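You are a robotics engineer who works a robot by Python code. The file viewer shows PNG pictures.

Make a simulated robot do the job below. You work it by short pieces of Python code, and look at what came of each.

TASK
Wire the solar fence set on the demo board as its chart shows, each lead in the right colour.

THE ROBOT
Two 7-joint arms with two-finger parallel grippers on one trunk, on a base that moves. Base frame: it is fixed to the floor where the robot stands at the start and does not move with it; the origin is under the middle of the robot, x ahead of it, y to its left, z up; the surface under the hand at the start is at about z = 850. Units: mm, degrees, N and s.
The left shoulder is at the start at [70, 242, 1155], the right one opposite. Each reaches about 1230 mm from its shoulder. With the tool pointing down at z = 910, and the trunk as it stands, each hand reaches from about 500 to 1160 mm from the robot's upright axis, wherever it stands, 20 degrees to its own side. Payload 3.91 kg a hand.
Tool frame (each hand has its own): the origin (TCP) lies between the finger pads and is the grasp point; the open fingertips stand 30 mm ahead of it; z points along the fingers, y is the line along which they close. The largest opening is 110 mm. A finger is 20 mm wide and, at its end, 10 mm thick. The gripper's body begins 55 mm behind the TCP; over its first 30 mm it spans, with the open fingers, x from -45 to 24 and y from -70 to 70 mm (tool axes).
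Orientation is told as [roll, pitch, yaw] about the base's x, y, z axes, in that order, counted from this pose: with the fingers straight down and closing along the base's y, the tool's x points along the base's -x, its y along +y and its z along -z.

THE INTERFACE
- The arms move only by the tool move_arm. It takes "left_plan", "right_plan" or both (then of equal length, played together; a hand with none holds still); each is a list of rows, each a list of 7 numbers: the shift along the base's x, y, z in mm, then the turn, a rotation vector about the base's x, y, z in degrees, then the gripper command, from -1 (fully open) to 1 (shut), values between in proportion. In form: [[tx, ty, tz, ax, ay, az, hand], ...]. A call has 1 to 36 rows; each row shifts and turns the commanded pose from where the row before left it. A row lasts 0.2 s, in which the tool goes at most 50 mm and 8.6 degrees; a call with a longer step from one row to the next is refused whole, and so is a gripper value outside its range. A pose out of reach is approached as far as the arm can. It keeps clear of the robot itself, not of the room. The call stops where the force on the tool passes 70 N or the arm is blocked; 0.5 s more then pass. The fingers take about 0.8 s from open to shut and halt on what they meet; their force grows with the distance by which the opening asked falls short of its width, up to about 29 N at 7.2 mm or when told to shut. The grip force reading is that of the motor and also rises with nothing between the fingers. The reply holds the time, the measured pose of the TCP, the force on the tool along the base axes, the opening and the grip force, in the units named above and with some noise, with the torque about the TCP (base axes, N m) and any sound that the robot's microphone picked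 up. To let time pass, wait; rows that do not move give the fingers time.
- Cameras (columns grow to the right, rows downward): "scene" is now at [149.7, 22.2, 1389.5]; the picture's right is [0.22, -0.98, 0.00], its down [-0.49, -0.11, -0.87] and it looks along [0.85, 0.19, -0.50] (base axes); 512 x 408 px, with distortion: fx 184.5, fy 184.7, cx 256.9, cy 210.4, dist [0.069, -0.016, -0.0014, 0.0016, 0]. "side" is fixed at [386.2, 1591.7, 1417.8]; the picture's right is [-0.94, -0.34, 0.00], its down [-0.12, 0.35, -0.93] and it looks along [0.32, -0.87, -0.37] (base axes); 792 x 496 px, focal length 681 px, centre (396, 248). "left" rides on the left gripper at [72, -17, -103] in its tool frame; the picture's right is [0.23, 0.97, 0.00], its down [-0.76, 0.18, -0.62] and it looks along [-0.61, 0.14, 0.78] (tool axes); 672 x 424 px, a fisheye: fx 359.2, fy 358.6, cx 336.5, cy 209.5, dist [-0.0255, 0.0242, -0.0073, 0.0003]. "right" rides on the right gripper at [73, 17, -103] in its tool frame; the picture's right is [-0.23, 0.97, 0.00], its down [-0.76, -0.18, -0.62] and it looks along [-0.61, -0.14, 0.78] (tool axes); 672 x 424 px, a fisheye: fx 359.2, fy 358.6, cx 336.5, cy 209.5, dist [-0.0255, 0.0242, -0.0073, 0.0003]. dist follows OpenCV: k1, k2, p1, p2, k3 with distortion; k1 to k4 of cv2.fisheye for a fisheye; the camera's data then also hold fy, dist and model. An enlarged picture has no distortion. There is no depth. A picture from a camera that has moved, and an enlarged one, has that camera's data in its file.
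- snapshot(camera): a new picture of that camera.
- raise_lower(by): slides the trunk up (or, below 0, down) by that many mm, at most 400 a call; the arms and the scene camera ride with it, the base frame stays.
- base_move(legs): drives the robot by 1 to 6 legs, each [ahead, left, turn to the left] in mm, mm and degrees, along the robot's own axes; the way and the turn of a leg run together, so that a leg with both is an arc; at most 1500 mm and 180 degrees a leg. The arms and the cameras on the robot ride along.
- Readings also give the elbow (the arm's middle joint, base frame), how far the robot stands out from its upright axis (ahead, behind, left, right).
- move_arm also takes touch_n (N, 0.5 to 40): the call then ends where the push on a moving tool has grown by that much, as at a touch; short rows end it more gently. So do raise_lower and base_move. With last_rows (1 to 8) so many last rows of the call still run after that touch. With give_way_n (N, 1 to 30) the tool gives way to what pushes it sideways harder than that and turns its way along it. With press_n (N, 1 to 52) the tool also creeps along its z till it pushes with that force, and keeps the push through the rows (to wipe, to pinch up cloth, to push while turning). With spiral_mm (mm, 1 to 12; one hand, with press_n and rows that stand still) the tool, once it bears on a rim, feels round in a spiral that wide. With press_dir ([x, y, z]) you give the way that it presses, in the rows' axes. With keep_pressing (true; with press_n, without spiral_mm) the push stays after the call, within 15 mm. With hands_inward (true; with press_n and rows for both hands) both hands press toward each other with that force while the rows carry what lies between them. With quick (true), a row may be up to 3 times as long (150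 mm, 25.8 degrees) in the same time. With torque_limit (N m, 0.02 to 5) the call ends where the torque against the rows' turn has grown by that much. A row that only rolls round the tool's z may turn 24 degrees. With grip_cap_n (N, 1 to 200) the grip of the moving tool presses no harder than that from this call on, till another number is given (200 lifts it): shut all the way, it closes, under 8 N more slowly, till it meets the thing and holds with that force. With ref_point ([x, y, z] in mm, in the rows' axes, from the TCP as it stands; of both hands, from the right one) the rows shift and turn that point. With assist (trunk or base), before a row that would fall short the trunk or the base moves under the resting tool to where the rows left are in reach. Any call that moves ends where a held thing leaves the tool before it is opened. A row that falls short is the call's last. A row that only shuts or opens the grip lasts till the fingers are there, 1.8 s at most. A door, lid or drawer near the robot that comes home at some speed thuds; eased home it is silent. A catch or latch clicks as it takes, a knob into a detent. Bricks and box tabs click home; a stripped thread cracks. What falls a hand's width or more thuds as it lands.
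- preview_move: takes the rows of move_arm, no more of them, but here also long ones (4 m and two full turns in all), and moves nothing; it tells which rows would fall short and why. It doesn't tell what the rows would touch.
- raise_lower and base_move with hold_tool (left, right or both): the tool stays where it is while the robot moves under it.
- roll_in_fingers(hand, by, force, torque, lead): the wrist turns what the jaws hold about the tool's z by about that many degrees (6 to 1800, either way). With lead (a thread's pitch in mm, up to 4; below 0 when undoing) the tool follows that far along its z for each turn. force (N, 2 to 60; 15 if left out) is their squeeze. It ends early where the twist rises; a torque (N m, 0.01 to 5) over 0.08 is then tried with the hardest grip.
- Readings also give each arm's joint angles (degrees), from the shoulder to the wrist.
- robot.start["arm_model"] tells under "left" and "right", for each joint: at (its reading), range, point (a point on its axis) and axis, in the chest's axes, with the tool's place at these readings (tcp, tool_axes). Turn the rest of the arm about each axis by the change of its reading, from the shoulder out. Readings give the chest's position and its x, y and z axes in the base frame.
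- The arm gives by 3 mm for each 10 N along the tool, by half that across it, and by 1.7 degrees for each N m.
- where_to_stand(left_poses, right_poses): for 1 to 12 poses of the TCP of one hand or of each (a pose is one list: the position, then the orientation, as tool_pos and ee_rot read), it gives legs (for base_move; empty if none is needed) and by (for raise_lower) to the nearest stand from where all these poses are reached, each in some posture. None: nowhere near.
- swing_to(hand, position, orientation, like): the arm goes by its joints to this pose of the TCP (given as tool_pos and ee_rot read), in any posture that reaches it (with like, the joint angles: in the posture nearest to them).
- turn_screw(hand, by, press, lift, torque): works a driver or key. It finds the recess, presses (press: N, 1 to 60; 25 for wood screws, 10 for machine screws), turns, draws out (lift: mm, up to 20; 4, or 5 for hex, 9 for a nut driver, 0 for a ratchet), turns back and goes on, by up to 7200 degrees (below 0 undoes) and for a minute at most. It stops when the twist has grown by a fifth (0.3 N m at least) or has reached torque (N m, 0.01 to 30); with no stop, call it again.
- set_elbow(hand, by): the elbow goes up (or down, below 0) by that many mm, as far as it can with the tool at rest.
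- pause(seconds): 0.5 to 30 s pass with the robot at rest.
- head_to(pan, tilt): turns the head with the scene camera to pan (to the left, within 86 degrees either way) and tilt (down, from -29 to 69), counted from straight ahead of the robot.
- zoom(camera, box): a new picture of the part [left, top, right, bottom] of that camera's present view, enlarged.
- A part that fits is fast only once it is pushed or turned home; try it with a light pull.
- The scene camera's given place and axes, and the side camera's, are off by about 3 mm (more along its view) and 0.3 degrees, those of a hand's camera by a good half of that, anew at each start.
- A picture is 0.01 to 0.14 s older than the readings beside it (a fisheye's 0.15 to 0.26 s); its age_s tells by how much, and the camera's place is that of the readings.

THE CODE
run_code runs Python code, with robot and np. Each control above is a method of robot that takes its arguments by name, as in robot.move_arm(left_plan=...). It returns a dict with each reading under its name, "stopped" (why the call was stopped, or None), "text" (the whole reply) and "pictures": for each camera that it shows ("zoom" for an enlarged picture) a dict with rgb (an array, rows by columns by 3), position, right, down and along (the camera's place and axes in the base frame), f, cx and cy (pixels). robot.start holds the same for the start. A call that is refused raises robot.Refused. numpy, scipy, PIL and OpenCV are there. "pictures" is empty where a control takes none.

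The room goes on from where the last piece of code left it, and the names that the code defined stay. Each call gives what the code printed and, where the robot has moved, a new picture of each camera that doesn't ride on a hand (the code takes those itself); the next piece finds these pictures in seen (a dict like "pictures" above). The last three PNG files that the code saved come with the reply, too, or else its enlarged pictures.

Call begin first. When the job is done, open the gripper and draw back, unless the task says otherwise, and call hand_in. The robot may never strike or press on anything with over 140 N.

Request:
begin()

```text
The code runs in /workdir/runs/start0.
time: 0.0
left_tool_pos: [674.9, 560.0, 1245.2]
left_ee_rot: [0.0, -0.1, 0.1]
left_wrist_force: [0.5, 0.2, 0.4]
left_wrist_torque: [-0.01, 0.01, -0.01]
left_grip_width: 109.8
left_grasp_force: 0.0
left_joint angles: [-15.1, 121.9, 22.0, 99.4, 120.8, -88.5, 19.6]
left_elbow: [180.3, 694.4, 1432.3]
right_tool_pos: [621.9, -156.3, 1237.2]
right_ee_rot: [-0.2, 0.0, 0.1]
right_wrist_force: [0.2, 0.1, 0.3]
right_wrist_torque: [-0.01, -0.03, 0.01]
right_grip_width: 110.0
right_grasp_force: 0.0
right_joint angles: [95.1, 43.2, -62.9, 116.2, -72.2, 115.2, -102.1]
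right_elbow: [481.9, -588.9, 1208.7]
trunk travel left (down, up): [-600.0, 340.0]
robot x, y, heading: [0.2, 2.4, -0.3]
stands out: [723.0, 270.0, 792.0, 679.0]
chest position: [9.6, 1.9, 1154.3]
chest axes: [[1.0, 0.0, -0.008], [0.0, 1.0, -0.0019], [0.008, 0.0019, 1.0]]
head pan, tilt: [12.5, 29.4]
at 0 s; pictures: scene, side
```

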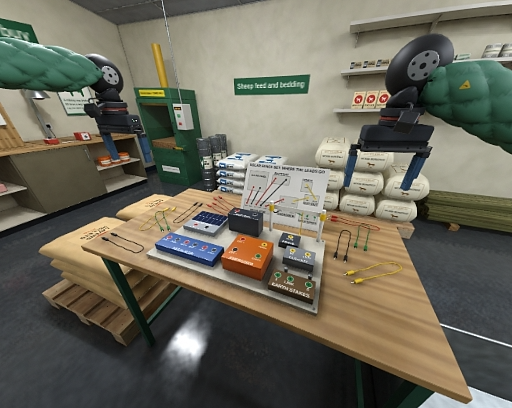

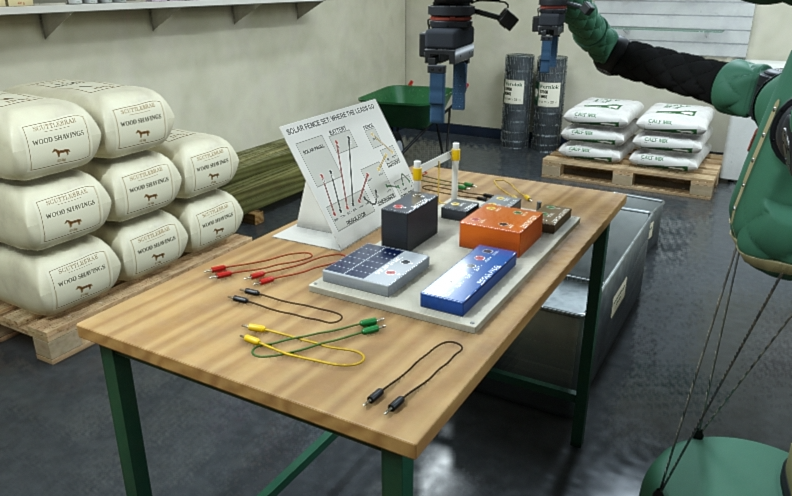

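```python
from PIL import Image
import json
def save(p,name):
    Image.fromarray(p['rgb'] if isinstance(p,dict) else p).save(name)
r=robot.zoom(camera='scene',box=[235,150,335,235]); save(r['pictures']['zoom'],'a.png')
print({k:v for k,v in r['pictures']['zoom'].items() if k!='rgb'}, r['pictures']['zoom']['rgb'].shape)
r=robot.zoom(camera='scene',box=[140,190,340,320]); save(r['pictures']['zoom'],'b.png')
r=robot.zoom(camera='side',box=[270,90,440,260]); save(r['pictures']['zoom'],'c.png')
print(robot.start.keys())
print(robot.start['arm_model'])
```

```text
{'position': array([ 149.7,   22.2, 1389.5]), 'right': array([ 2.159e-01, -9.764e-01,  1.000e-04]), 'down': array([-0.4868, -0.1077, -0.8668]), 'along': array([ 0.8464,  0.1871, -0.4986]), 'f': 895.5, 'cx': 122.1, 'cy': 290.2, 'age_s': 0.034} (410, 512, 3)
dict_keys(['stopped', 'text', 'time', 'left_tool_pos', 'left_ee_rot', 'left_wrist_force', 'left_wrist_torque', 'left_grip_width', 'left_grasp_force', 'left_joint angles', 'left_elbow', 'right_tool_pos', 'right_ee_rot', 'right_wrist_force', 'right_wrist_torque', 'right_grip_width', 'right_grasp_force', 'right_joint angles', 'right_elbow', 'trunk travel left (down, up)', 'robot x, y, heading', 'stands out', 'chest position', 'chest axes', 'head pan, tilt', 'pictures', 'arm_model'])
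{'left': {'at': [-15.09, 121.94, 21.96, 99.45, 120.77, -88.49, 19.55], 'range': [[-66.0, 170.0], [-23.0, 147.0], [-147.0, 147.0], [2.0, 144.0], [-164.0, 164.0], [-115.0, 115.0], [-172.0, 172.0]], 'point': [[60.7, 153.7, 1.5], [60.7, 240.4, 1.7], [82.4, 377.9, 85.0], [169.2, 691.4, 282.1], [330.6, 667.8, 299.3], [650.5, 554.3, 294.9], [651.4, 554.5, 239.9]], 'axis': [[0.0, -1.0, -0.0019], [0.9676, 0.0005, -0.2525], [-0.1336, -0.8476, -0.5135], [0.1631, 0.4923, -0.855], [-0.9423, 0.3344, 0.0128], [-0.3345, -0.9424, -0.008], [-0.0155, -0.003, 0.9999]], 'slides': [False, False, False, False, False, False, False], 'tcp': [653.5, 554.9, 105.0], 'tool_axes': [[-0.9999, -0.0001, -0.0155], [-0.0001, 1.0, 0.003], [0.0155, 0.003, -0.9999]]}, 'right': {'at': [95.1, 43.2, -62.88, 116.23, -72.2, 115.17, -102.08], 'range': [[-66.0, 170.0], [-23.0, 147.0], [-147.0, 147.0], [2.0, 144.0], [-164.0, 164.0], [-115.0, 115.0], [-172.0, 172.0]], 'point': [[60.7, -158.0, 0.9], [60.7, -244.6, 0.8], [178.4, -355.7, 12.0], [474.0, -590.9, 57.4], [536.7, -461.9, 136.9], [599.0, -161.9, 283.0], [599.8, -161.7, 228.0]], 'axis': [[0.0, -1.0, -0.0019], [0.0969, 0.0018, -0.9953], [0.7255, -0.6847, 0.0694], [-0.3969, -0.3339, 0.855], [0.1836, 0.8838, 0.4304], [-0.9776, 0.21, -0.0142], [0.0151, 0.0025, -0.9999]], 'slides': [False, False, False, False, False, False, False], 'tcp': [601.9, -161.4, 93.0], 'tool_axes': [[-0.9999, 0.0007, -0.0151], [0.0007, 1.0, 0.0025], [0.0151, 0.0025, -0.9999]]}}
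at 0 s; pictures: a.png, b.png, c.png
```

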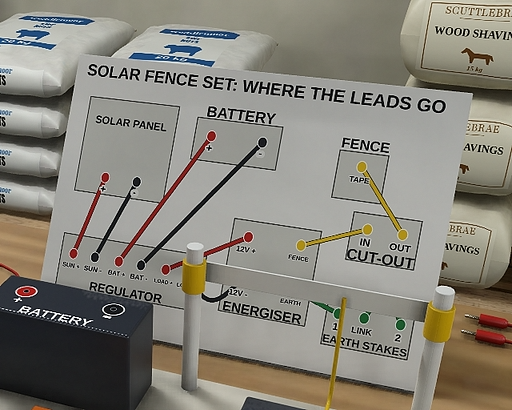

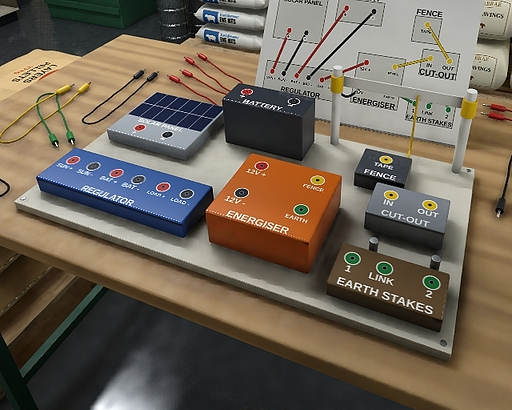

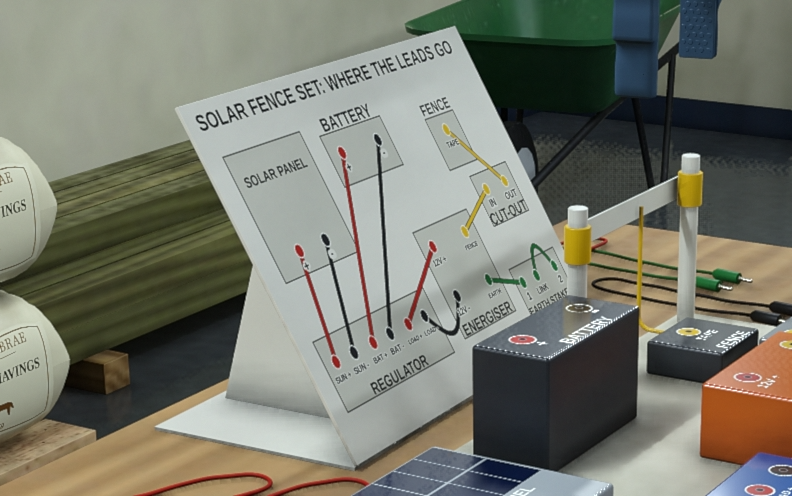

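```python
r=robot.zoom(camera='side',box=[325,140,425,240]); save(r['pictures']['zoom'],'a.png')
r=robot.zoom(camera='side',box=[190,230,490,430]); save(r['pictures']['zoom'],'b.png')
r=robot.zoom(camera='scene',box=[310,200,420,300]); save(r['pictures']['zoom'],'c.png')
```

```text
at 0 s; pictures: a.png, b.png, c.png
```

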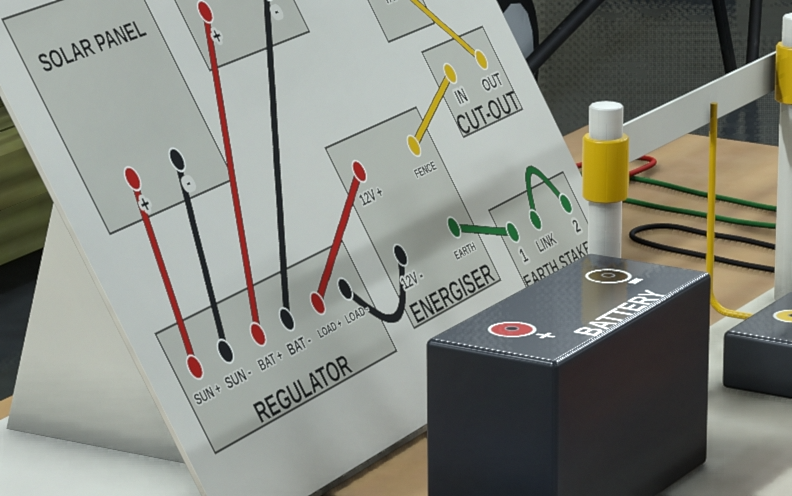

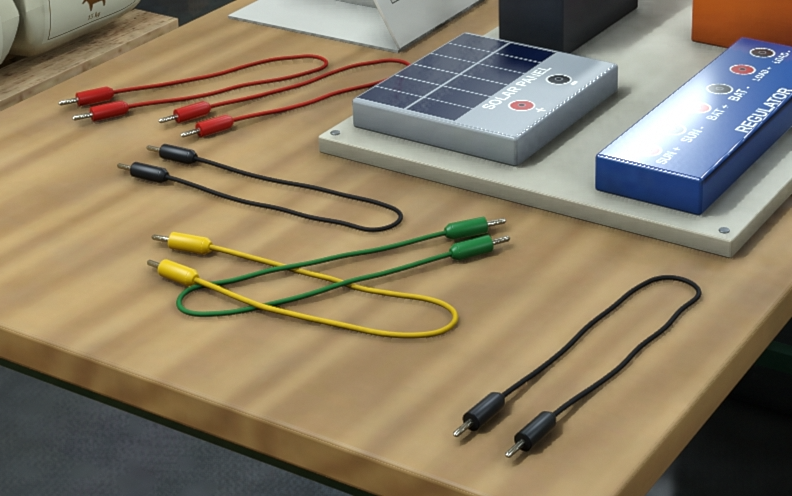

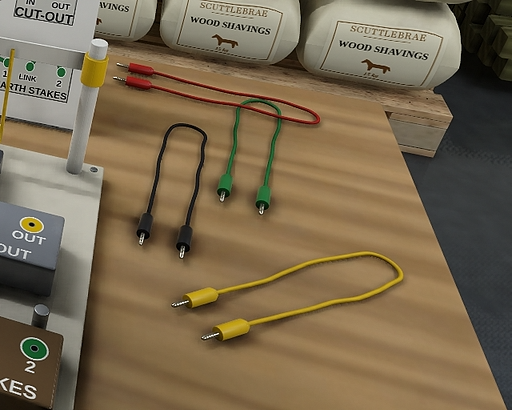

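```python
import cv2
from scipy.spatial.transform import Rotation as Rot
np.set_printoptions(precision=2,suppress=True,linewidth=160)
def meta(p): return {k:v for k,v in p.items() if k!='rgb'}
rl=robot.snapshot(camera='left'); rr=robot.snapshot(camera='right')
save(rl['pictures']['left'],'a.png'); save(rr['pictures']['right'],'b.png')
print(meta(rl['pictures']['left'])); print(meta(rr['pictures']['right'])); print(rl['text']); print(rl.keys())
print(meta(robot.start['pictures']['scene']))
```

```text
{'position': array([ 603.2,  543.4, 1349.7]), 'right': array([-0.23,  0.97,  0.  ]), 'down': array([0.76, 0.18, 0.62]), 'along': array([ 0.61,  0.14, -0.78]), 'f': 359.2, 'cx': 336.5, 'cy': 209.5, 'fy': 358.6, 'dist': array([-0.03,  0.02, -0.01,  0.  ]), 'model': 'fisheye', 'age_s': 0.185}
{'position': array([ 549.4, -140.8, 1341.8]), 'right': array([ 0.23,  0.97, -0.  ]), 'down': array([ 0.76, -0.18,  0.62]), 'along': array([ 0.61, -0.14, -0.78]), 'f': 359.2, 'cx': 336.5, 'cy': 209.5, 'fy': 358.6, 'dist': array([-0.03,  0.02, -0.01,  0.  ]), 'model': 'fisheye', 'age_s': 0.238}
taken
dict_keys(['stopped', 'text', 'taken', 'pictures'])
{'position': array([ 149.7,   22.2, 1389.5]), 'right': array([ 0.22, -0.98,  0.  ]), 'down': array([-0.49, -0.11, -0.87]), 'along': array([ 0.85,  0.19, -0.5 ]), 'f': 184.5, 'cx': 256.9, 'cy': 210.4, 'fy': 184.7, 'dist': array([ 0.07, -0.02, -0.  ,  0.  ,  0.  ]), 'model': 'radial', 'age_s': 0.034}
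at 0 s; pictures: a.png, b.png
```

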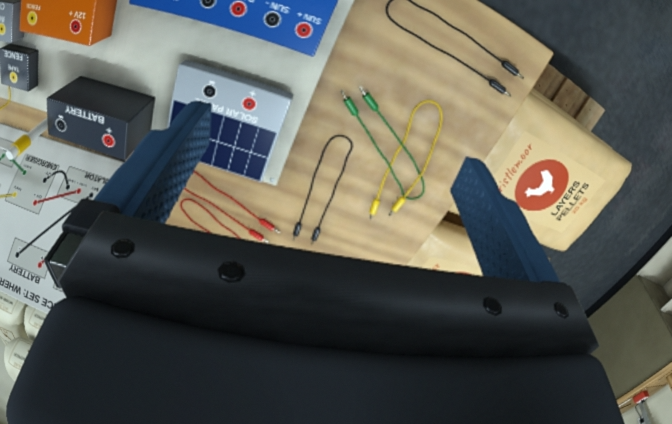

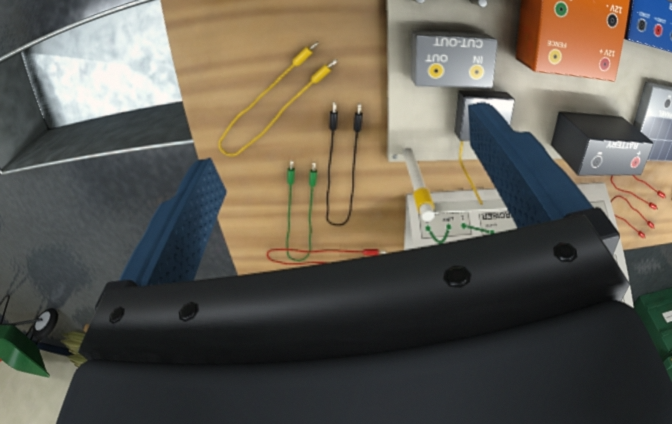

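```python
open('/workdir/h.py','w').write('''
import numpy as np, cv2
from PIL import Image
from scipy.spatial.transform import Rotation as Rot
def camR(p): 
    R=np.array([p['right'],p['down'],p['along']],float)
    u,s,vt=np.linalg.svd(R); return u@vt
def proj(p,X):
    X=np.asarray(X,float); sh=X.shape[:-1]; X=X.reshape(-1,3)
    c=(X-p['position'])@camR(p).T
    f=p['f']; fy=p.get('fy',f); m=p.get('model')
    if m=='fisheye':
        k=p['dist']; r=np.hypot(c[:,0],c[:,1])+1e-12; th=np.arctan2(r,c[:,2])
        td=th*(1+k[0]*th**2+k[1]*th**4+k[2]*th**6+k[3]*th**8)
        x=c[:,0]/r*td; y=c[:,1]/r*td
    else:
        z=np.where(c[:,2]>1e-6,c[:,2],1e-6); x=c[:,0]/z; y=c[:,1]/z
        if m=='radial':
            k1,k2,p1,p2,k3=p['dist']; r2=x*x+y*y; r2c=np.minimum(r2,4); d=1+k1*r2c+k2*r2c**2+k3*r2c**3
            x,y=x*d+2*p1*x*y+p2*(r2+2*x*x), y*d+p1*(r2+2*y*y)+2*p2*x*y
    return np.stack([x*f+p['cx'],y*fy+p['cy']],-1).reshape(*sh,2)
def ray(p,uv):
    u,v=uv; f=p['f']; fy=p.get('fy',f); m=p.get('model')
    x=(u-p['cx'])/f; y=(v-p['cy'])/fy
    if m=='fisheye':
        k=p['dist']; td=np.hypot(x,y)+1e-12; th=td
        for i in range(20): th=td/(1+k[0]*th**2+k[1]*th**4+k[2]*th**6+k[3]*th**8)
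        c=np.array([x/td*np.sin(th),y/td*np.sin(th),np.cos(th)])
    elif m=='radial':
        q=cv2.undistortPoints(np.array([[[x,y]]]),np.eye(3),np.array(p['dist'],float))[0,0]; c=np.array([q[0],q[1],1])
    else: c=np.array([x,y,1.])
    d=camR(p).T@c; return d/np.linalg.norm(d)
def onz(p,uv,z):
    d=ray(p,uv); o=np.array(p['position'],float); return o+d*(z-o[2])/d[2]
def tri(obs):
    A=np.zeros((3,3)); b=np.zeros(3)
    L=[(np.array(p['position'],float),ray(p,uv)) for p,uv in obs]
    for o,d in L:
        M=np.eye(3)-np.outer(d,d); A+=M; b+=M@o
    X=np.linalg.solve(A,b)
    return X,[float(np.linalg.norm(np.cross(X-o,d))) for o,d in L]
def ortho(p,x0,x1,y0,y1,z,s=2,grid=50):
    # picture: up=+x, left=+y ; pixel (u,v) -> y=y1-u/s, x=x1-v/s
    W=int((y1-y0)*s); H=int((x1-x0)*s)
    U,V=np.meshgrid(np.arange(W),np.arange(H))
    X=np.stack([x1-V/s,y1-U/s,np.full(U.shape,float(z))],-1)
    uv=proj(p,X).astype(np.float32)
    im=cv2.remap(np.ascontiguousarray(p['rgb']),uv[...,0],uv[...,1],cv2.INTER_CUBIC)
    if grid:
        for x in np.arange(np.ceil(x0/grid)*grid,x1,grid):
            v=int(round((x1-x)*s)); cv2.line(im,(0,v),(8,v),(255,0,255),1); cv2.putText(im,str(int(x)),(9,v+4),0,0.4,(255,0,255),1)
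            for y in np.arange(np.ceil(y0/grid)*grid,y1,grid):
                u=int(round((y1-y)*s)); cv2.drawMarker(im,(u,v),(255,0,255),cv2.MARKER_CROSS,4,1)
        for y in np.arange(np.ceil(y0/grid)*grid,y1,grid):
            u=int(round((y1-y)*s)); cv2.putText(im,str(int(y)),(u-12,12),0,0.4,(255,0,255),1)
    return im
R0=np.diag([-1.,1,-1])
def rpy2R(r): return Rot.from_euler('xyz',r,degrees=True).as_matrix()@R0
def R2rpy(R): return Rot.from_matrix(R@R0).as_euler('xyz',degrees=True)
def unit(v): v=np.asarray(v,float); return v/np.linalg.norm(v)
''')
exec(open('/workdir/h.py').read())
pl=rl['pictures']['left']; pr=rr['pictures']['right']; ps=robot.start['pictures']['scene']
save(ortho(pl,400,1100,-50,800,850,s=1.2),'a.png'); save(ortho(pr,400,1100,-450,400,850,s=1.2),'b.png')
save(ortho(ps,350,1150,-450,850,850,s=1.0),'c.png')
```

```text
at 0 s; pictures: a.png, b.png, c.png
```

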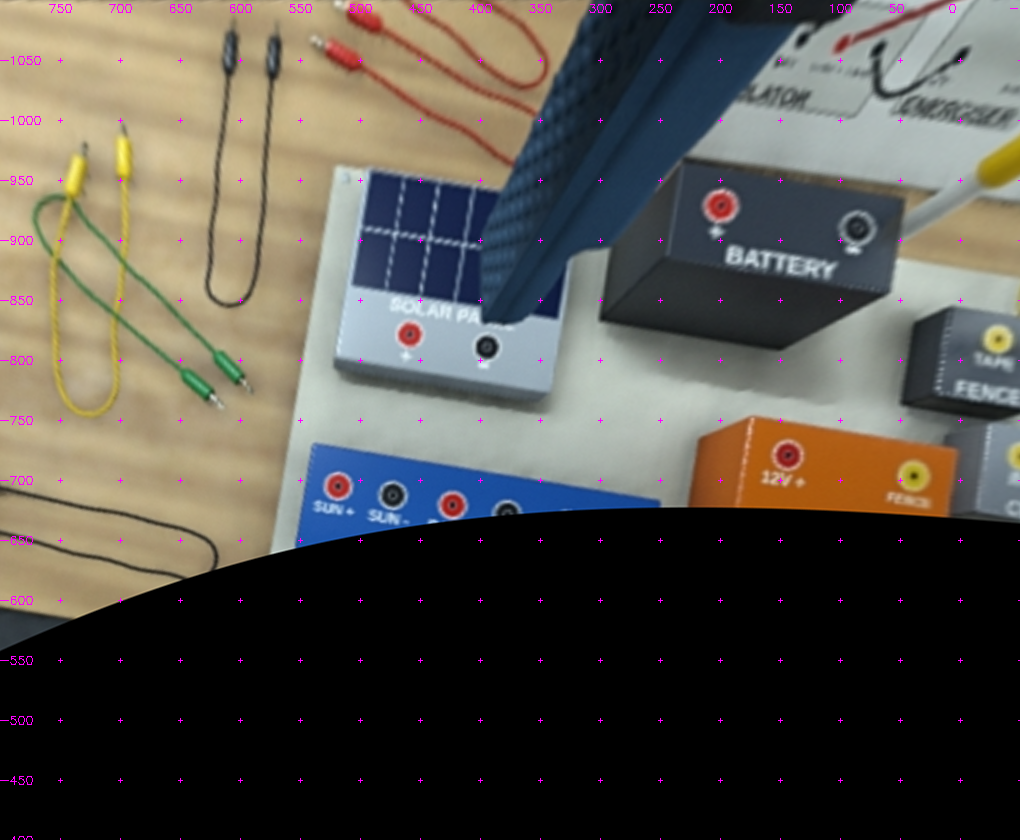

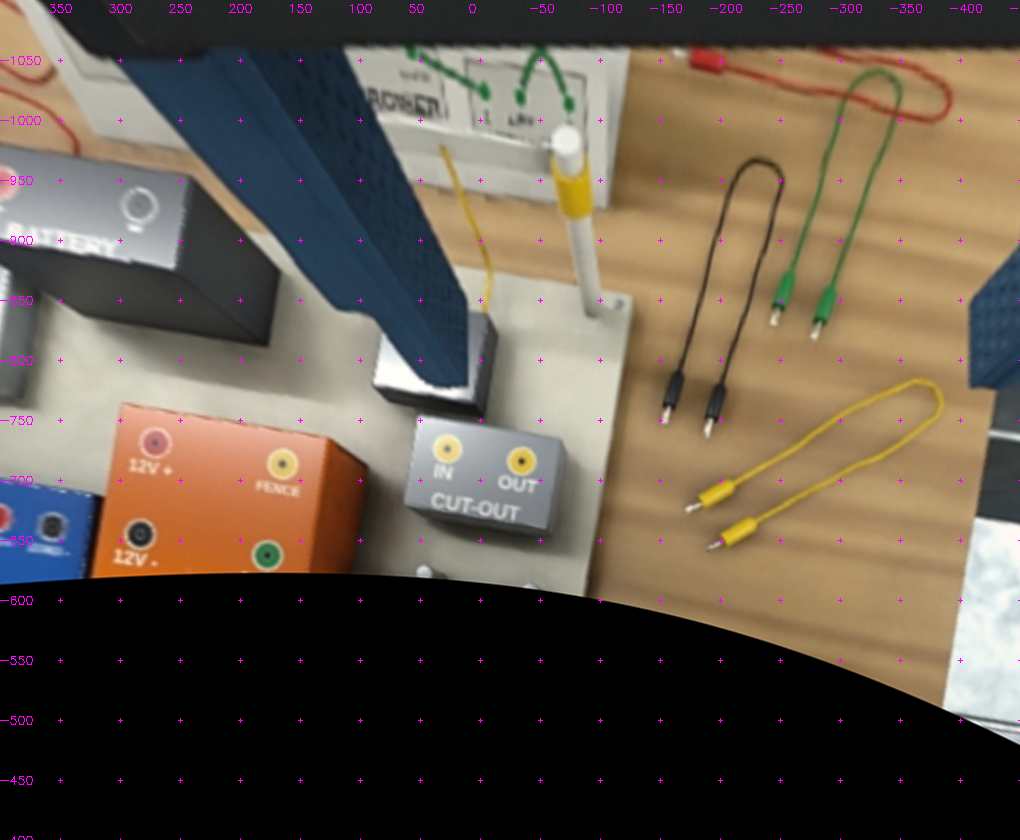

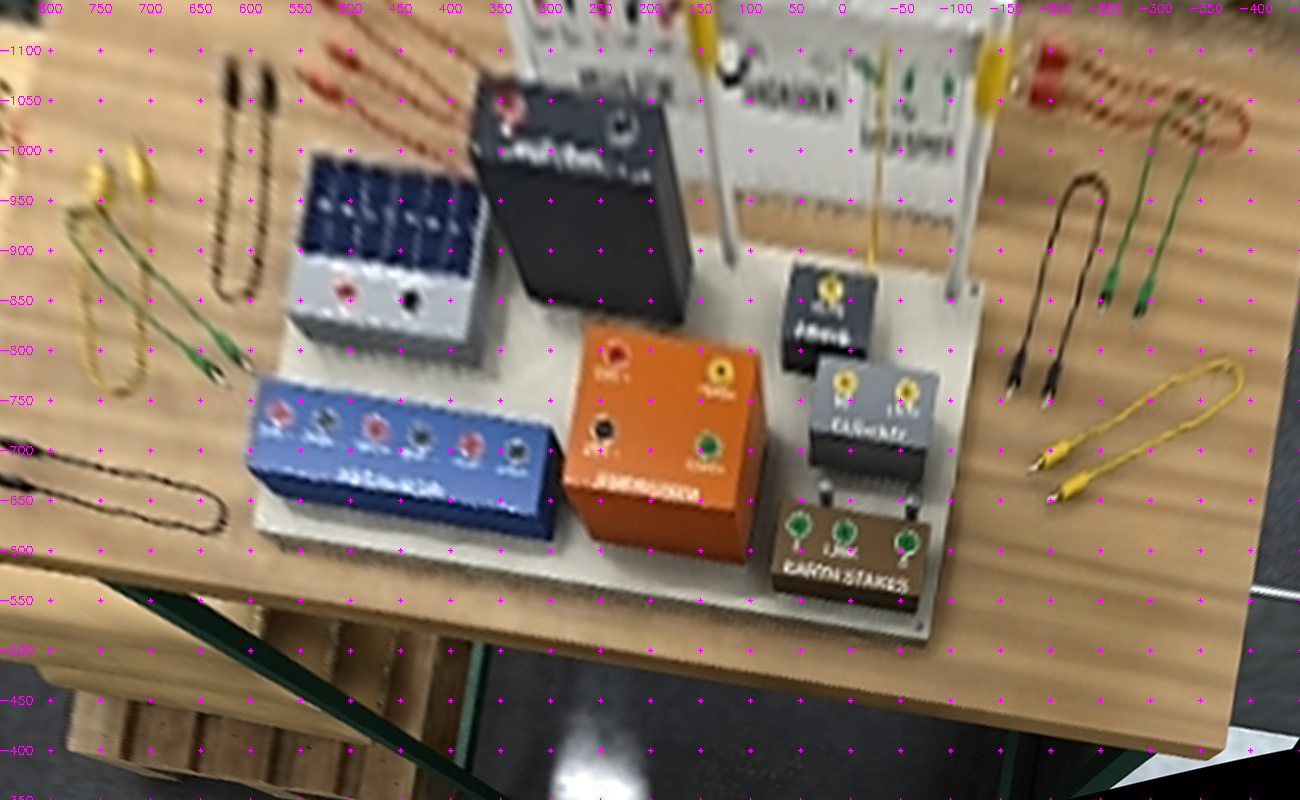

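```python
r=robot.zoom(camera='side',box=[380,0,600,138]); save(r['pictures']['zoom'],'a.png'); zs=r['pictures']['zoom']
r=robot.zoom(camera='scene',box=[320,30,480,200]); save(r['pictures']['zoom'],'b.png')
r=robot.zoom(camera='right',box=[280,30,390,140]); save(r['pictures']['zoom'],'c.png'); print(meta(r['pictures']['zoom']),r['pictures']['zoom']['rgb'].shape)
```

```text
{'position': array([ 549.4, -140.8, 1341.8]), 'right': array([ 0.23,  0.97, -0.  ]), 'down': array([ 0.76, -0.18,  0.62]), 'along': array([ 0.61, -0.14, -0.78]), 'f': 1870.8, 'cx': 344.6, 'cy': 1039.6, 'age_s': 0.238} (672, 672, 3)
at 0 s; pictures: a.png, b.png, c.png
```

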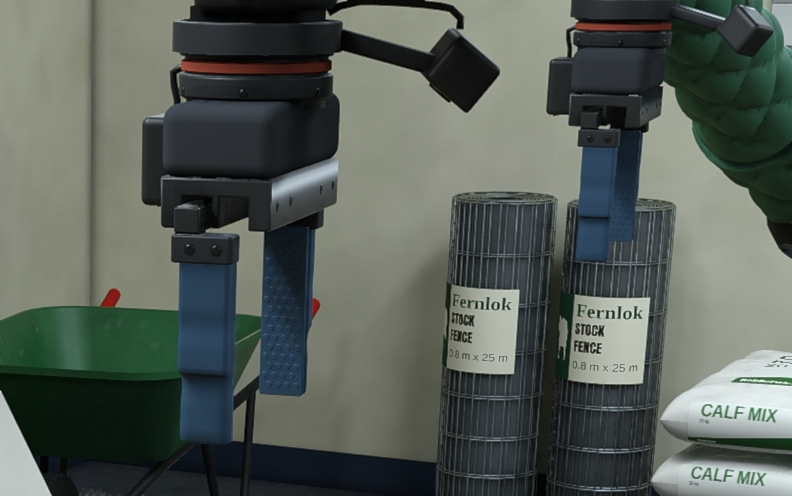

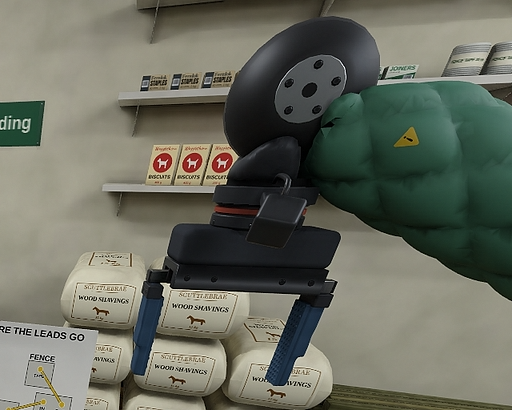

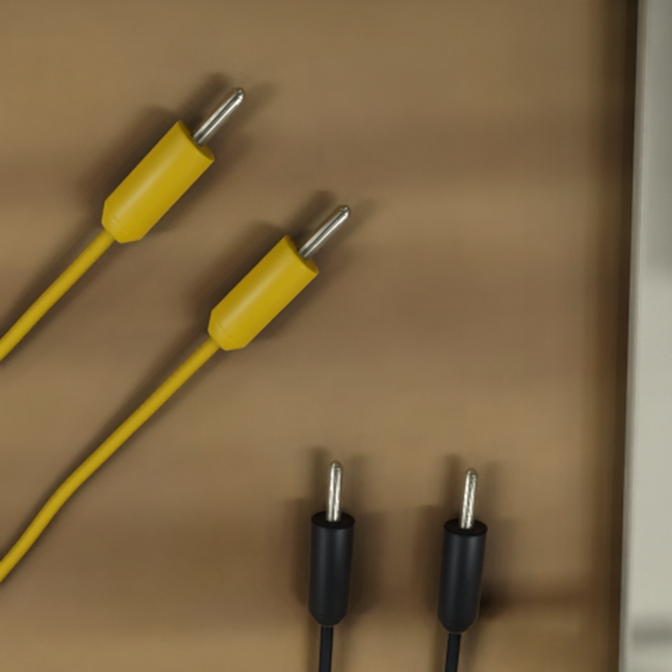

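```python
open('/workdir/m.py','w').write('''
def upd(r):
    global S
    if 'left_tool_pos' in r: S=r
    return r
def pose(h,r=None):
    r=r or S
    return np.array(r[h+'_tool_pos'],float), rpy2R(r[h+'_ee_rot'])
def gcmd(w): return float(np.clip(1-2*w/110.,-1,1))
def rows_to(p0,Ra,p1,Rb,g,step=40,astep=7,n=None):
    d=np.asarray(p1,float)-p0; rv=Rot.from_matrix(Rb@Ra.T).as_rotvec(degrees=True)
    if n is None: n=int(max(1,np.ceil(np.linalg.norm(d)/step),np.ceil(np.linalg.norm(rv)/astep)))
    return [[*map(float,d/n),*map(float,rv/n),float(g)] for i in range(n)]
def brief(r,hs=('left','right')):
    for h in hs:
        print(h,'pos',np.array(r[h+'_tool_pos']),'rot',np.array(r[h+'_ee_rot']),'F',np.array(r[h+'_wrist_force']),'w',r[h+'_grip_width'],'gf',r[h+'_grasp_force'],'q',np.round(r[h+'_joint angles']).astype(int).tolist())
    if r.get('stopped'): print('STOPPED',r['stopped'])
    for l in r['text'].split('\\n'):
        k=l.split(':')[0]
        if not any(k.startswith(x) for x in ('time','left_','right_','trunk travel','robot x','stands out','chest ','head pan')): print('  >',l)
def play(h,rows,**kw):
    r=None
    for i in range(0,len(rows),36):
        r=upd(robot.move_arm(**{h+'_plan':rows[i:i+36]},**kw))
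        if r['stopped']: break
    return r
def goto(h,p=None,R=None,g=None,step=40,astep=7,v=True,**kw):
    p0,Ra=pose(h)
    if g is not None: G[h]=g
    r=play(h,rows_to(p0,Ra,p0 if p is None else p,Ra if R is None else R,G[h],step,astep),**kw)
    if v or r['stopped']: brief(r,[h])
    return r
def shift(h,d,step=40,v=True,**kw):
    r=play(h,rows_to(np.zeros(3),np.eye(3),d,np.eye(3),G[h],step),**kw)
    if v or r['stopped']: brief(r,[h])
    return r
def grip(h,g,v=True,**kw):
    G[h]=g; r=play(h,[[0,0,0,0,0,0,g]]*3,**kw)
    if v: brief(r,[h])
    return r
def wait(t=0.5): return upd(robot.pause(seconds=t))
def snap(c): return robot.snapshot(camera=c)['pictures'][c]
SZ={'left':(672,424),'right':(672,424),'scene':(512,408),'side':(792,496)}
def zoomat(c,p,X,half=55):
    u,v=proj(p,X); W,H=SZ[c]
    if not(0<u<W and 0<v<H): return None
    u=int(np.clip(u,half,W-half)); v=int(np.clip(v,half,H-half))
    return robot.zoom(camera=c,box=[u-half,v-half,u+half,v+half])['pictures']['zoom']
def zoom(c,box): return robot.zoom(camera=c,box=[int(b) for b in box])['pictures']['zoom']
def mosaic(ims,n,sz=None):
    ims=[i['rgb'] if isinstance(i,dict) else i for i in ims]
    if sz: ims=[cv2.resize(i,sz,interpolation=cv2.INTER_AREA) for i in ims]
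    H=max(i.shape[0] for i in ims); W=max(i.shape[1] for i in ims)
    out=np.zeros((H*((len(ims)+n-1)//n),W*n,3),np.uint8)
    for k,i in enumerate(ims): out[k//n*H:k//n*H+i.shape[0],k%n*W:k%n*W+i.shape[1]]=i
    return out
''')
exec(open('/workdir/m.py').read())
S=robot.start; G={'left':-1,'right':-1}
def L(u,v): return (pl,proj(pl,[1100-v/1.2,800-u/1.2,850]))
def Rr(u,v): return (pr,proj(pr,[1100-v/1.2,400-u/1.2,850]))
def Sc(u,v): return (ps,proj(ps,[1150-v,850-u,850]))
obs={'SOL+':[L(410,334),Sc(346,291)],'SOL-':[L(486,347),Sc(410,300)],'B+':[L(721,205),Sc(508,103)],'B-':[L(857,228),Sc(622,124),Rr(139,204)],
'SUN+':[L(338,486),Sc(279,411)],'SUN-':[L(393,495),Sc(324,419)],'BAT+':[L(453,505),Sc(375,428)],'LOAD-':[Rr(52,526),Sc(517,451)],
'12V+':[L(788,455),Rr(155,442),Sc(617,354)],'12V-':[Rr(140,534),Sc(604,430)],'FENCE':[L(914,476),Rr(283,464),Sc(720,371)],'EARTH':[Rr(268,555),Sc(708,445)],
'IN':[Rr(447,449),Sc(845,382)],'OUT':[Rr(521,461),Sc(907,391)],'TAPE':[L(998,340),Sc(830,289)]}
SK={}
for k,o in obs.items():
    X,e=tri(o); SK[k]=X; print(k,X,np.array(e))
for k,uv in {'BAT-':(421,436),'LOAD+':(470,443)}.items(): SK[k]=onz(*Sc(*uv),SK['SUN+'][2]); print(k,SK[k])
for k,uv in {'E1':(799,524),'LINK':(845,532),'E2':(907,542)}.items(): SK[k]=onz(*Sc(*uv),895); print(k,SK[k])
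```

```text
SOL+ [802.82 465.71 892.85] [0.13 0.13]
SOL- [793.76 407.15 892.62] [0.72 0.72]
B+ [857.25 275.34 962.56] [1.48 1.48]
B- [842.84 186.44 961.82] [1.58 1.55 0.85]
SUN+ [685.75 520.99 899.02] [0.31 0.31]
SUN- [678.72 479.88 899.09] [0.63 0.63]
BAT+ [671.49 434.46 898.08] [0.48 0.48]
LOAD- [649.96 305.66 899.16] [0.96 0.96]
12V+ [702.87 204.35 927.58] [0.87 1.21 1.65]
12V- [637.6  214.16 928.87] [0.94 0.94]
FENCE [687.93 115.52 927.37] [0.71 0.73 1.18]
EARTH [622.98 124.57 930.05] [0.39 0.39]
IN [705.42   7.58 905.37] [1.01 1.01]
OUT [696.02 -47.64 906.63] [1.29 1.29]
TAPE [797.68  20.68 896.73] [1.14 1.14]
BAT- [662.73 392.04 899.02]
LOAD+ [656.37 347.49 899.02]
E1 [586.27  48.6  895.  ]
LINK [578.94   6.43 895.  ]
E2 [569.77 -50.39 895.  ]
at 0 s; pictures: none, as the robot has not moved
```

```python
open('/workdir/k.py','w').write('''
AM=robot.start['arm_model']
def rod(a,t):
    K=np.array([[0,-a[2],a[1]],[a[2],0,-a[0]],[-a[1],a[0],0]]); return np.eye(3)+np.sin(t)*K+(1-np.cos(t))*K@K
AMp={h:dict(at=np.array(AM[h]['at']),rg=np.array(AM[h]['range']),pt=np.array(AM[h]['point']),ax=np.array([unit(a) for a in AM[h]['axis']]),tcp=np.array(AM[h]['tcp']),R=np.array(AM[h]['tool_axes']).T) for h in AM}
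def chest(r=None):
    r=r or S
    return np.array(r['chest position'],float),np.array(r['chest axes'],float).T
def fk(h,q,ch=None):
    m=AMp[h]; t,R=ch or chest(); t=t.copy(); P=[];A=[]
    for i in range(7):
        P.append(R@m['pt'][i]+t); A.append(R@m['ax'][i])
        Ri=rod(m['ax'][i],np.radians(q[i]-m['at'][i]))
        t=t+R@(m['pt'][i]-Ri@m['pt'][i]); R=R@Ri
    return R@m['tcp']+t,R@m['R'],np.array(P),np.array(A)
def ik(h,p,Rt,q0,ch=None,it=60,marg=3,center=0.0):
    m=AMp[h]; q=np.array(q0,float); lo=m['rg'][:,0]+marg; hi=m['rg'][:,1]-marg
    for k in range(it):
        t,R,P,A=fk(h,q,ch)
        e=np.r_[(p-t)/300,Rot.from_matrix(Rt@R.T).as_rotvec()]
        if np.linalg.norm(e)<1e-3 and (center==0 or k>15): break
        J=np.vstack([np.cross(A,t-P).T/300,A.T])
        free=np.ones(7)
        for _ in range(3):
            Jf=J*free; Ji=Jf.T@np.linalg.inv(Jf@Jf.T+1e-3*np.eye(6)); dq=Ji@e
            if center:
                x=(q-(lo+hi)/2)/((hi-lo)/2); dq=dq+(np.eye(7)-Ji@Jf)@(-center*x**5*free)*(k<it-12)
            b=((q>=hi-1e-6)&(dq>0))|((q<=lo+1e-6)&(dq<0))
            if not b.any(): break
            free[b]=0
        dq=np.degrees(dq); dq*=min(1,20/(np.abs(dq).max()+1e-9)); q=np.clip(q+dq,lo,hi)
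    t,R,P,A=fk(h,q,ch)
    return q,np.linalg.norm(p-t),np.degrees(Rot.from_matrix(Rt@R.T).magnitude())
def margin(h,q):
    rg=AMp[h]['rg']; return float(np.min(np.minimum(q-rg[:,0],rg[:,1]-q)))
def iks(h,p,Rt,n=20,ch=None,seed=0):
    rs=np.random.RandomState(seed); rg=AMp[h]['rg']; out=[]
    for i in range(n):
        q,e,a=ik(h,np.asarray(p,float),Rt,rg[:,0]+rs.uniform(.1,.9,7)*(rg[:,1]-rg[:,0]),ch,center=0.3)
        if e<2 and a<1 and all(np.abs(q-o).max()>20 for o in out): out.append(q)
    return sorted(out,key=lambda q:-margin(h,q))
def Rtool(az,tilt,cam):
    # tool z leans by tilt from straight down toward azimuth az; cam='up' (camera on the upper side) or 'low'
    a=np.array([np.cos(np.radians(az)),np.sin(np.radians(az)),0]); t=np.radians(tilt)
    z=a*np.sin(t)+np.array([0,0,-1.])*np.cos(t); x=a*np.cos(t)+np.array([0,0,1.])*np.sin(t)
    if cam=='low': x=-x
    return np.stack([x,np.cross(z,x),z],1)
''')
exec(open('/workdir/k.py').read())
for h in ('left','right'):
    t,R,P,A=fk(h,S[h+'_joint angles']); print(t,S[h+'_tool_pos'],R2rpy(R),P[3],S[h+'_elbow'])
import time
t0=time.time()
for h,p in (('left',[800,650,880]),('right',[750,-180,880])):
  for cam in ('up','low'):
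    for az in range(0,360,45):
        s=iks(h,p,Rtool(az,45,cam),n=8)
        print(h,cam,az,[(np.round(q).astype(int).tolist(),int(margin(h,q)),int(fk(h,q)[2][3][2])) for q in s[:2]])
print(time.time()-t0)
```

```text
[ 664.07  557.23 1253.25] [674.9, 560.0, 1245.2] [-0.01 -0.46  0.09] [ 181.02  694.03 1433.43] [180.3, 694.4, 1432.3]
[ 612.44 -159.48 1242.71] [621.9, -156.3, 1237.2] [ 0.   -0.38 -0.05] [ 484.06 -588.89 1209.02] [481.9, -588.9, 1208.7]
left up 0 [([95, 80, -110, 99, -116, 33, 34], 36, 1152), ([16, 51, 3, 99, -131, 68, 6], 33, 841)]
left up 45 [([41, 68, -43, 101, 31, -78, -106], 36, 1000), ([26, 57, -19, 101, 22, -84, -119], 30, 898)]
left up 90 [([41, 0, 31, 89, -57, -92, -139], 23, 765), ([43, -3, 34, 89, 119, 89, 39], 20, 777)]
left up 135 [([60, -7, 54, 70, 84, 98, 77], 16, 905), ([64, -9, 61, 70, -101, -94, -103], 14, 931)]
left up 180 [([92, 2, 115, 53, 38, 101, 130], 13, 1158), ([83, 0, 94, 53, -124, -109, -57], 5, 1084)]
left up 225 [([90, 54, -111, 49, -48, 110, -140], 5, 1140), ([86, 54, -103, 49, 128, -111, 41], 3, 1125)]
left up 270 [([77, 67, -87, 64, -45, 85, -99], 30, 1103), ([79, 67, -90, 64, 136, -84, 80], 28, 1109)]
left up 315 [([30, 69, -25, 84, -77, 62, -49], 53, 989), ([82, 78, -95, 84, -52, 45, -58], 51, 1130)]
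left low 0 [([23, 26, 23, 99, 32, -86, -16], 28, 726), ([77, 81, -90, 99, -117, 36, -148], 23, 1126)]
left low 45 [([43, 69, -47, 101, 32, -77, 75], 37, 1012), ([34, 2, 34, 101, -23, -84, 1], 24, 726)]
left low 90 [([100, 60, -119, 89, -124, 93, -57], 22, 1186), ([40, 2, 28, 89, 125, 94, -138], 21, 760)]
left low 135 [([61, -7, 56, 70, -97, -97, 77], 15, 911), ([101, 50, -126, 70, -95, 106, -29], 8, 1203)]
left low 180 [([90, 1, 109, 53, 43, 103, -52], 11, 1138), ([82, 0, 93, 53, -122, -110, 123], 5, 1078)]
left low 225 [([92, 53, -115, 49, -45, 109, 39], 6, 1150), ([97, 13, 129, 49, 50, 111, -7], 4, 1198)]
left low 270 [([90, 66, -107, 64, -37, 81, 77], 33, 1143), ([45, 58, -29, 64, 106, -101, -90], 14, 963)]
left low 315 [([88, 78, -103, 84, -50, 44, 120], 43, 1141), ([23, 49, 5, 84, 80, -83, -48], 31, 843)]
right up 0 [([43, 43, -51, 122, 24, -86, -122], 21, 868), ([68, 51, -81, 122, 31, -77, -105], 21, 1019)]
right up 45 [([28, 37, -26, 118, -126, 75, -2], 26, 781), ([21, 1, 3, 118, 33, -103, 150], 12, 663)]
right up 90 [([86, 55, -100, 104, 123, -47, 121], 39, 1125), ([92, 54, -108, 104, -52, 44, -62], 38, 1156)]
right up 135 [([91, 44, -107, 90, -43, 78, -101], 36, 1151), ([74, 45, -82, 90, 124, -88, 87], 27, 1050)]
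right up 180 [([86, 35, -100, 83, 122, -108, 51], 6, 1118), ([85, 35, -98, 83, -58, 109, -129], 6, 1112)]
right up 225 [([98, 26, -118, 88, -71, 110, -168], 4, 1211)]
right up 270 [([102, 26, -121, 101, -98, 106, 162], 9, 1236)]
right up 315 [([89, 38, -105, 115, -135, 102, 123], 13, 1137), ([20, -15, -8, 115, 133, 100, 30], 8, 677)]
right low 0 [([26, 26, -27, 122, 13, -94, 35], 21, 725), ([19, 4, -10, 122, -1, -96, 11], 18, 655)]
right low 45 [([27, 34, -23, 118, 52, -78, -4], 26, 762), ([103, 54, -123, 118, -122, 26, -142], 24, 1211)]
right low 90 [([39, 41, -35, 104, 91, -81, -47], 33, 849), ([96, 53, -114, 104, -48, 42, 115], 33, 1179)]
right low 135 [([93, 44, -110, 90, -41, 77, 78], 36, 1165), ([59, 41, -59, 90, 112, -99, -86], 15, 949)]
right low 180 [([99, 31, -120, 83, -47, 99, 43], 16, 1208), ([91, 34, -107, 83, 126, -104, -132], 10, 1154)]
right low 225 [([98, 26, -118, 88, 108, -111, -168], 4, 1207)]
right low 270 [([100, 27, -118, 101, 80, -108, 161], 7, 1221)]
right low 315 [([21, -10, -11, 115, -43, -104, 34], 11, 671)]
11.328818321228027
at 0 s; pictures: none, as the robot has not moved
```

```python
VIEWS=[]
def survey(h,keys=None):
    wait(0.5)
    p=snap(h); r=wait(0.5); Z={}
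    for k in keys or SK:
        u,v=proj(p,SK[k])
        if 20<u<652 and 15<v<235:
            Z[k]=zoomat(h,p,SK[k],half=56)
    VIEWS.append(dict(h=h,p=p,Z=Z,r=r)); return p
ims=[]
for P_,rp in (([560,0,1130],[0,0,0]),([600,170,1130],[0,0,0]),([680,-90,1130],[0,0,60])):
    goto('right',P_,rpy2R(rp)); ims.append(survey('right'))
save(mosaic(ims,2),'a.png')
print([list(v['Z']) for v in VIEWS])
```

```text
right pos [ 558.1    0.6 1130. ] rot [-0.3  0.   0.1] F [ 0.4 -0.5  0.1] w 110.0 gf 0.0 q [103, 32, -83, 123, -73, 96, -88]
  > right joints allow a turn about the tool's z of: [300.0, -80.0]
right pos [ 598.5  169.5 1131.8] rot [ 0.2 -0.1  0.1] F [ 0.5 -0.4 -0.2] w 110.0 gf 0.1 q [103, 14, -85, 107, -76, 94, -86]
  > right joints allow a turn about the tool's z of: [310.0, -80.0]
right pos [ 679.6  -89.8 1128.1] rot [ 0.3  0.1 59.8] F [-0.6  0.6 -0.6] w 110.0 gf 0.1 q [98, 39, -80, 112, -78, 101, -165]
  > right joints allow a turn about the tool's z of: [360.0, 0.0]
[['SOL-', 'LOAD-', '12V+', '12V-', 'FENCE', 'EARTH', 'IN', 'OUT', 'TAPE', 'LOAD+', 'E1', 'LINK', 'E2'], ['SOL+', 'SOL-', 'SUN+', 'SUN-', 'BAT+', 'LOAD-', '12V+', '12V-', 'FENCE', 'EARTH', 'IN', 'OUT', 'TAPE', 'BAT-', 'LOAD+', 'E1', 'LINK', 'E2'], ['12V-', 'FENCE', 'EARTH', 'IN', 'OUT', 'TAPE', 'E1', 'LINK']]
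at 10 s; pictures: scene, side, a.png
```

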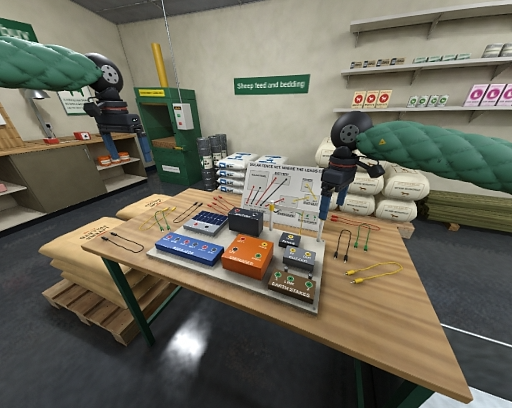

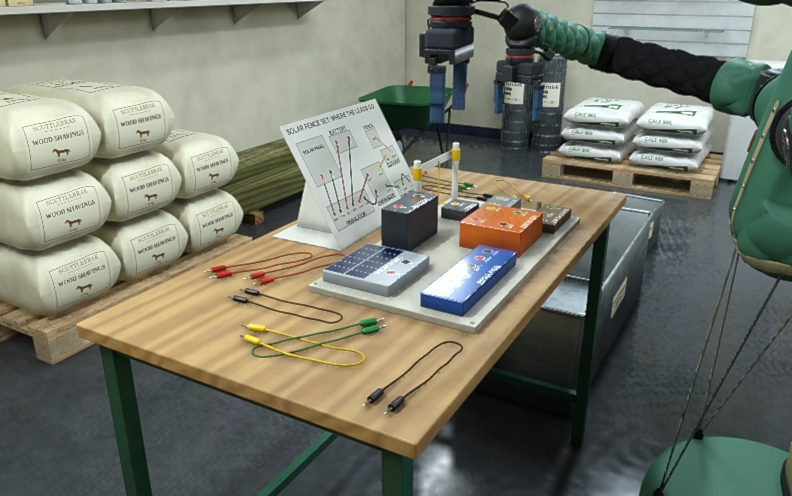

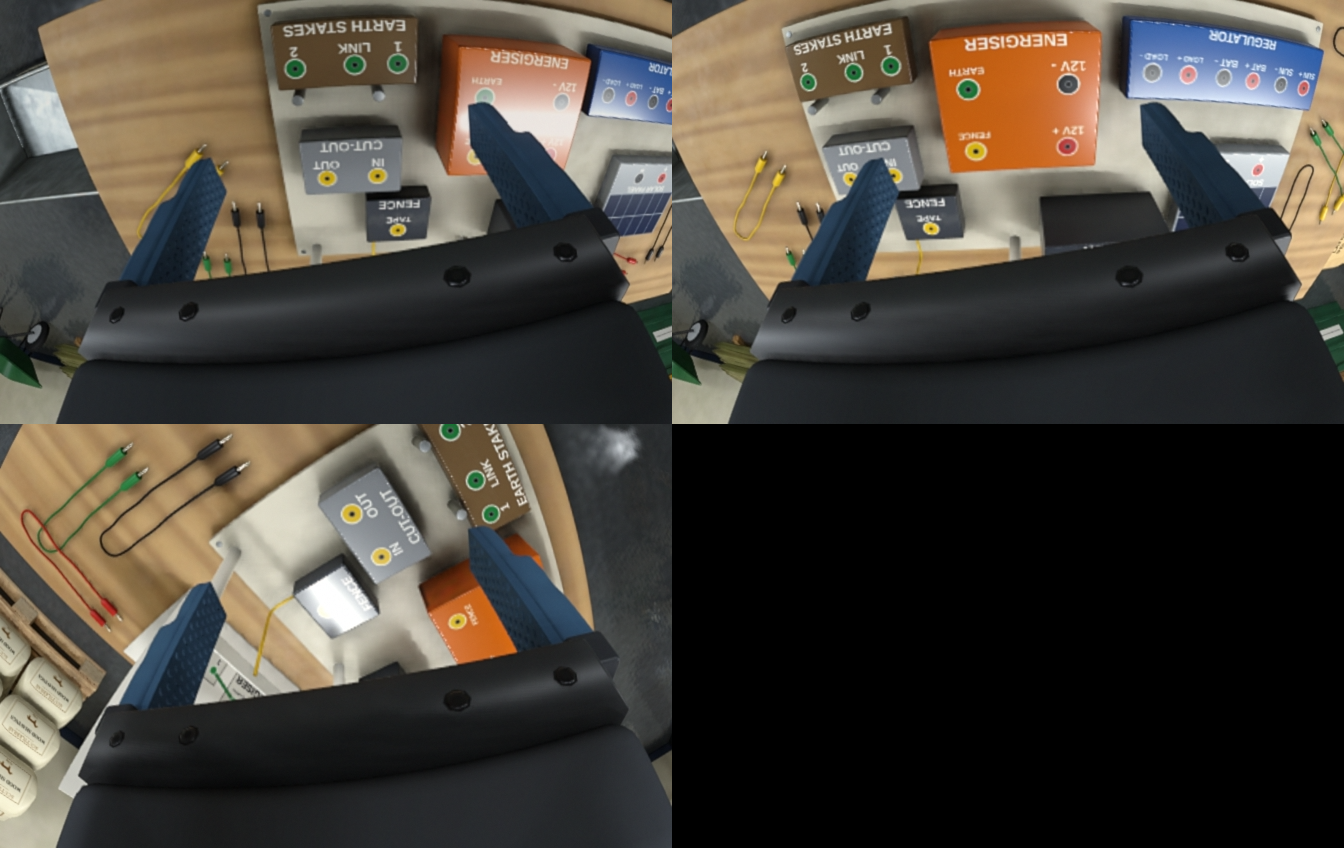

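```python
ims=[]
for P_,rp in (([680,170,1130],[0,0,-70]),([680,0,1130],[0,12,-10]),([600,-200,1200],[0,0,0])):
    goto('right',P_,rpy2R(rp)); ims.append(survey('right'))
for P_,rp in (([640,430,1130],[0,0,0]),([750,300,1130],[0,10,-10]),([720,520,1130],[0,0,-65]),([700,300,1130],[0,0,50]),([600,200,1130],[0,0,-10])):
    goto('left',P_,rpy2R(rp)); ims.append(survey('left'))
save(mosaic(ims,3,(448,283)),'a.png')
def patch(p,X,half=16,s=6): return ortho(p,X[0]-half,X[0]+half,X[1]-half,X[1]+half,X[2],s=s,grid=0)
save(mosaic([patch(z,SK[k]) for v in VIEWS[:2] for k,z in v['Z'].items()],7),'b.png')
```

```text
right pos [ 679.   169.  1131.7] rot [ -0.4  -0.1 -70.1] F [ 0.2 -0.2 -0.2] w 110.0 gf 0.1 q [106, 13, -89, 97, -74, 92, -25]
  > right joints allow a turn about the tool's z of: [240.0, -140.0]
right pos [ 678.     0.1 1129.2] rot [  0.2  11.9 -10. ] F [ 0.5 -0.1  0.4] w 110.0 gf 0.1 q [98, 30, -82, 104, -68, 100, -92]
  > right joints allow a turn about the tool's z of: [300.0, -80.0]
right pos [ 599.7 -201.2 1200.7] rot [ 0.   0.3 -0.3] F [0.1 0.2 0.6] w 110.0 gf 0.1 q [107, 53, -80, 121, -69, 104, -108]
  > right joints allow a turn about the tool's z of: [290.0, -60.0]
left pos [ 640.4  427.5 1132.4] rot [-0.1  0.   0.1] F [0.2 0.7 0.2] w 109.8 gf 0.1 q [-20, 124, 23, 116, 119, -75, 35]
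  > left joints allow a turn about the tool's z of: [210.0, -150.0]
left pos [ 748.9  300.5 1129.6] rot [  0.2  10.  -10.2] F [-0.6  0.9  0.2] w 109.8 gf 0.0 q [-43, 139, 41, 101, 127, -82, 28]
  > left joints allow a turn about the tool's z of: [210.0, -150.0]
left pos [ 720.4  520.9 1131.9] rot [ -0.4  -0.1 -65.1] F [0.6 0.  0.6] w 109.8 gf 0.0 q [-38, 116, 42, 101, 110, -87, -38]
  > left joints allow a turn about the tool's z of: [130.0, -230.0]
left pos [ 699.4  298.1 1129.5] rot [ 0.4 -0.1 50.2] F [ 0.4 -0.4  0.4] w 109.8 gf 0.1 q [-34, 136, 36, 112, 122, -71, 94]
  > left joints allow a turn about the tool's z of: [270.0, -80.0]
left pos [ 601.4  201.1 1128.8] rot [ 0.4 -0.1 -9.9] F [-0.8 -0.5 -0.5] w 109.8 gf 0.0 q [-37, 134, 49, 125, 119, -73, 52]
  > left joints allow a turn about the tool's z of: [230.0, -130.0]
at 41 s; pictures: scene, side, a.png, b.png
```

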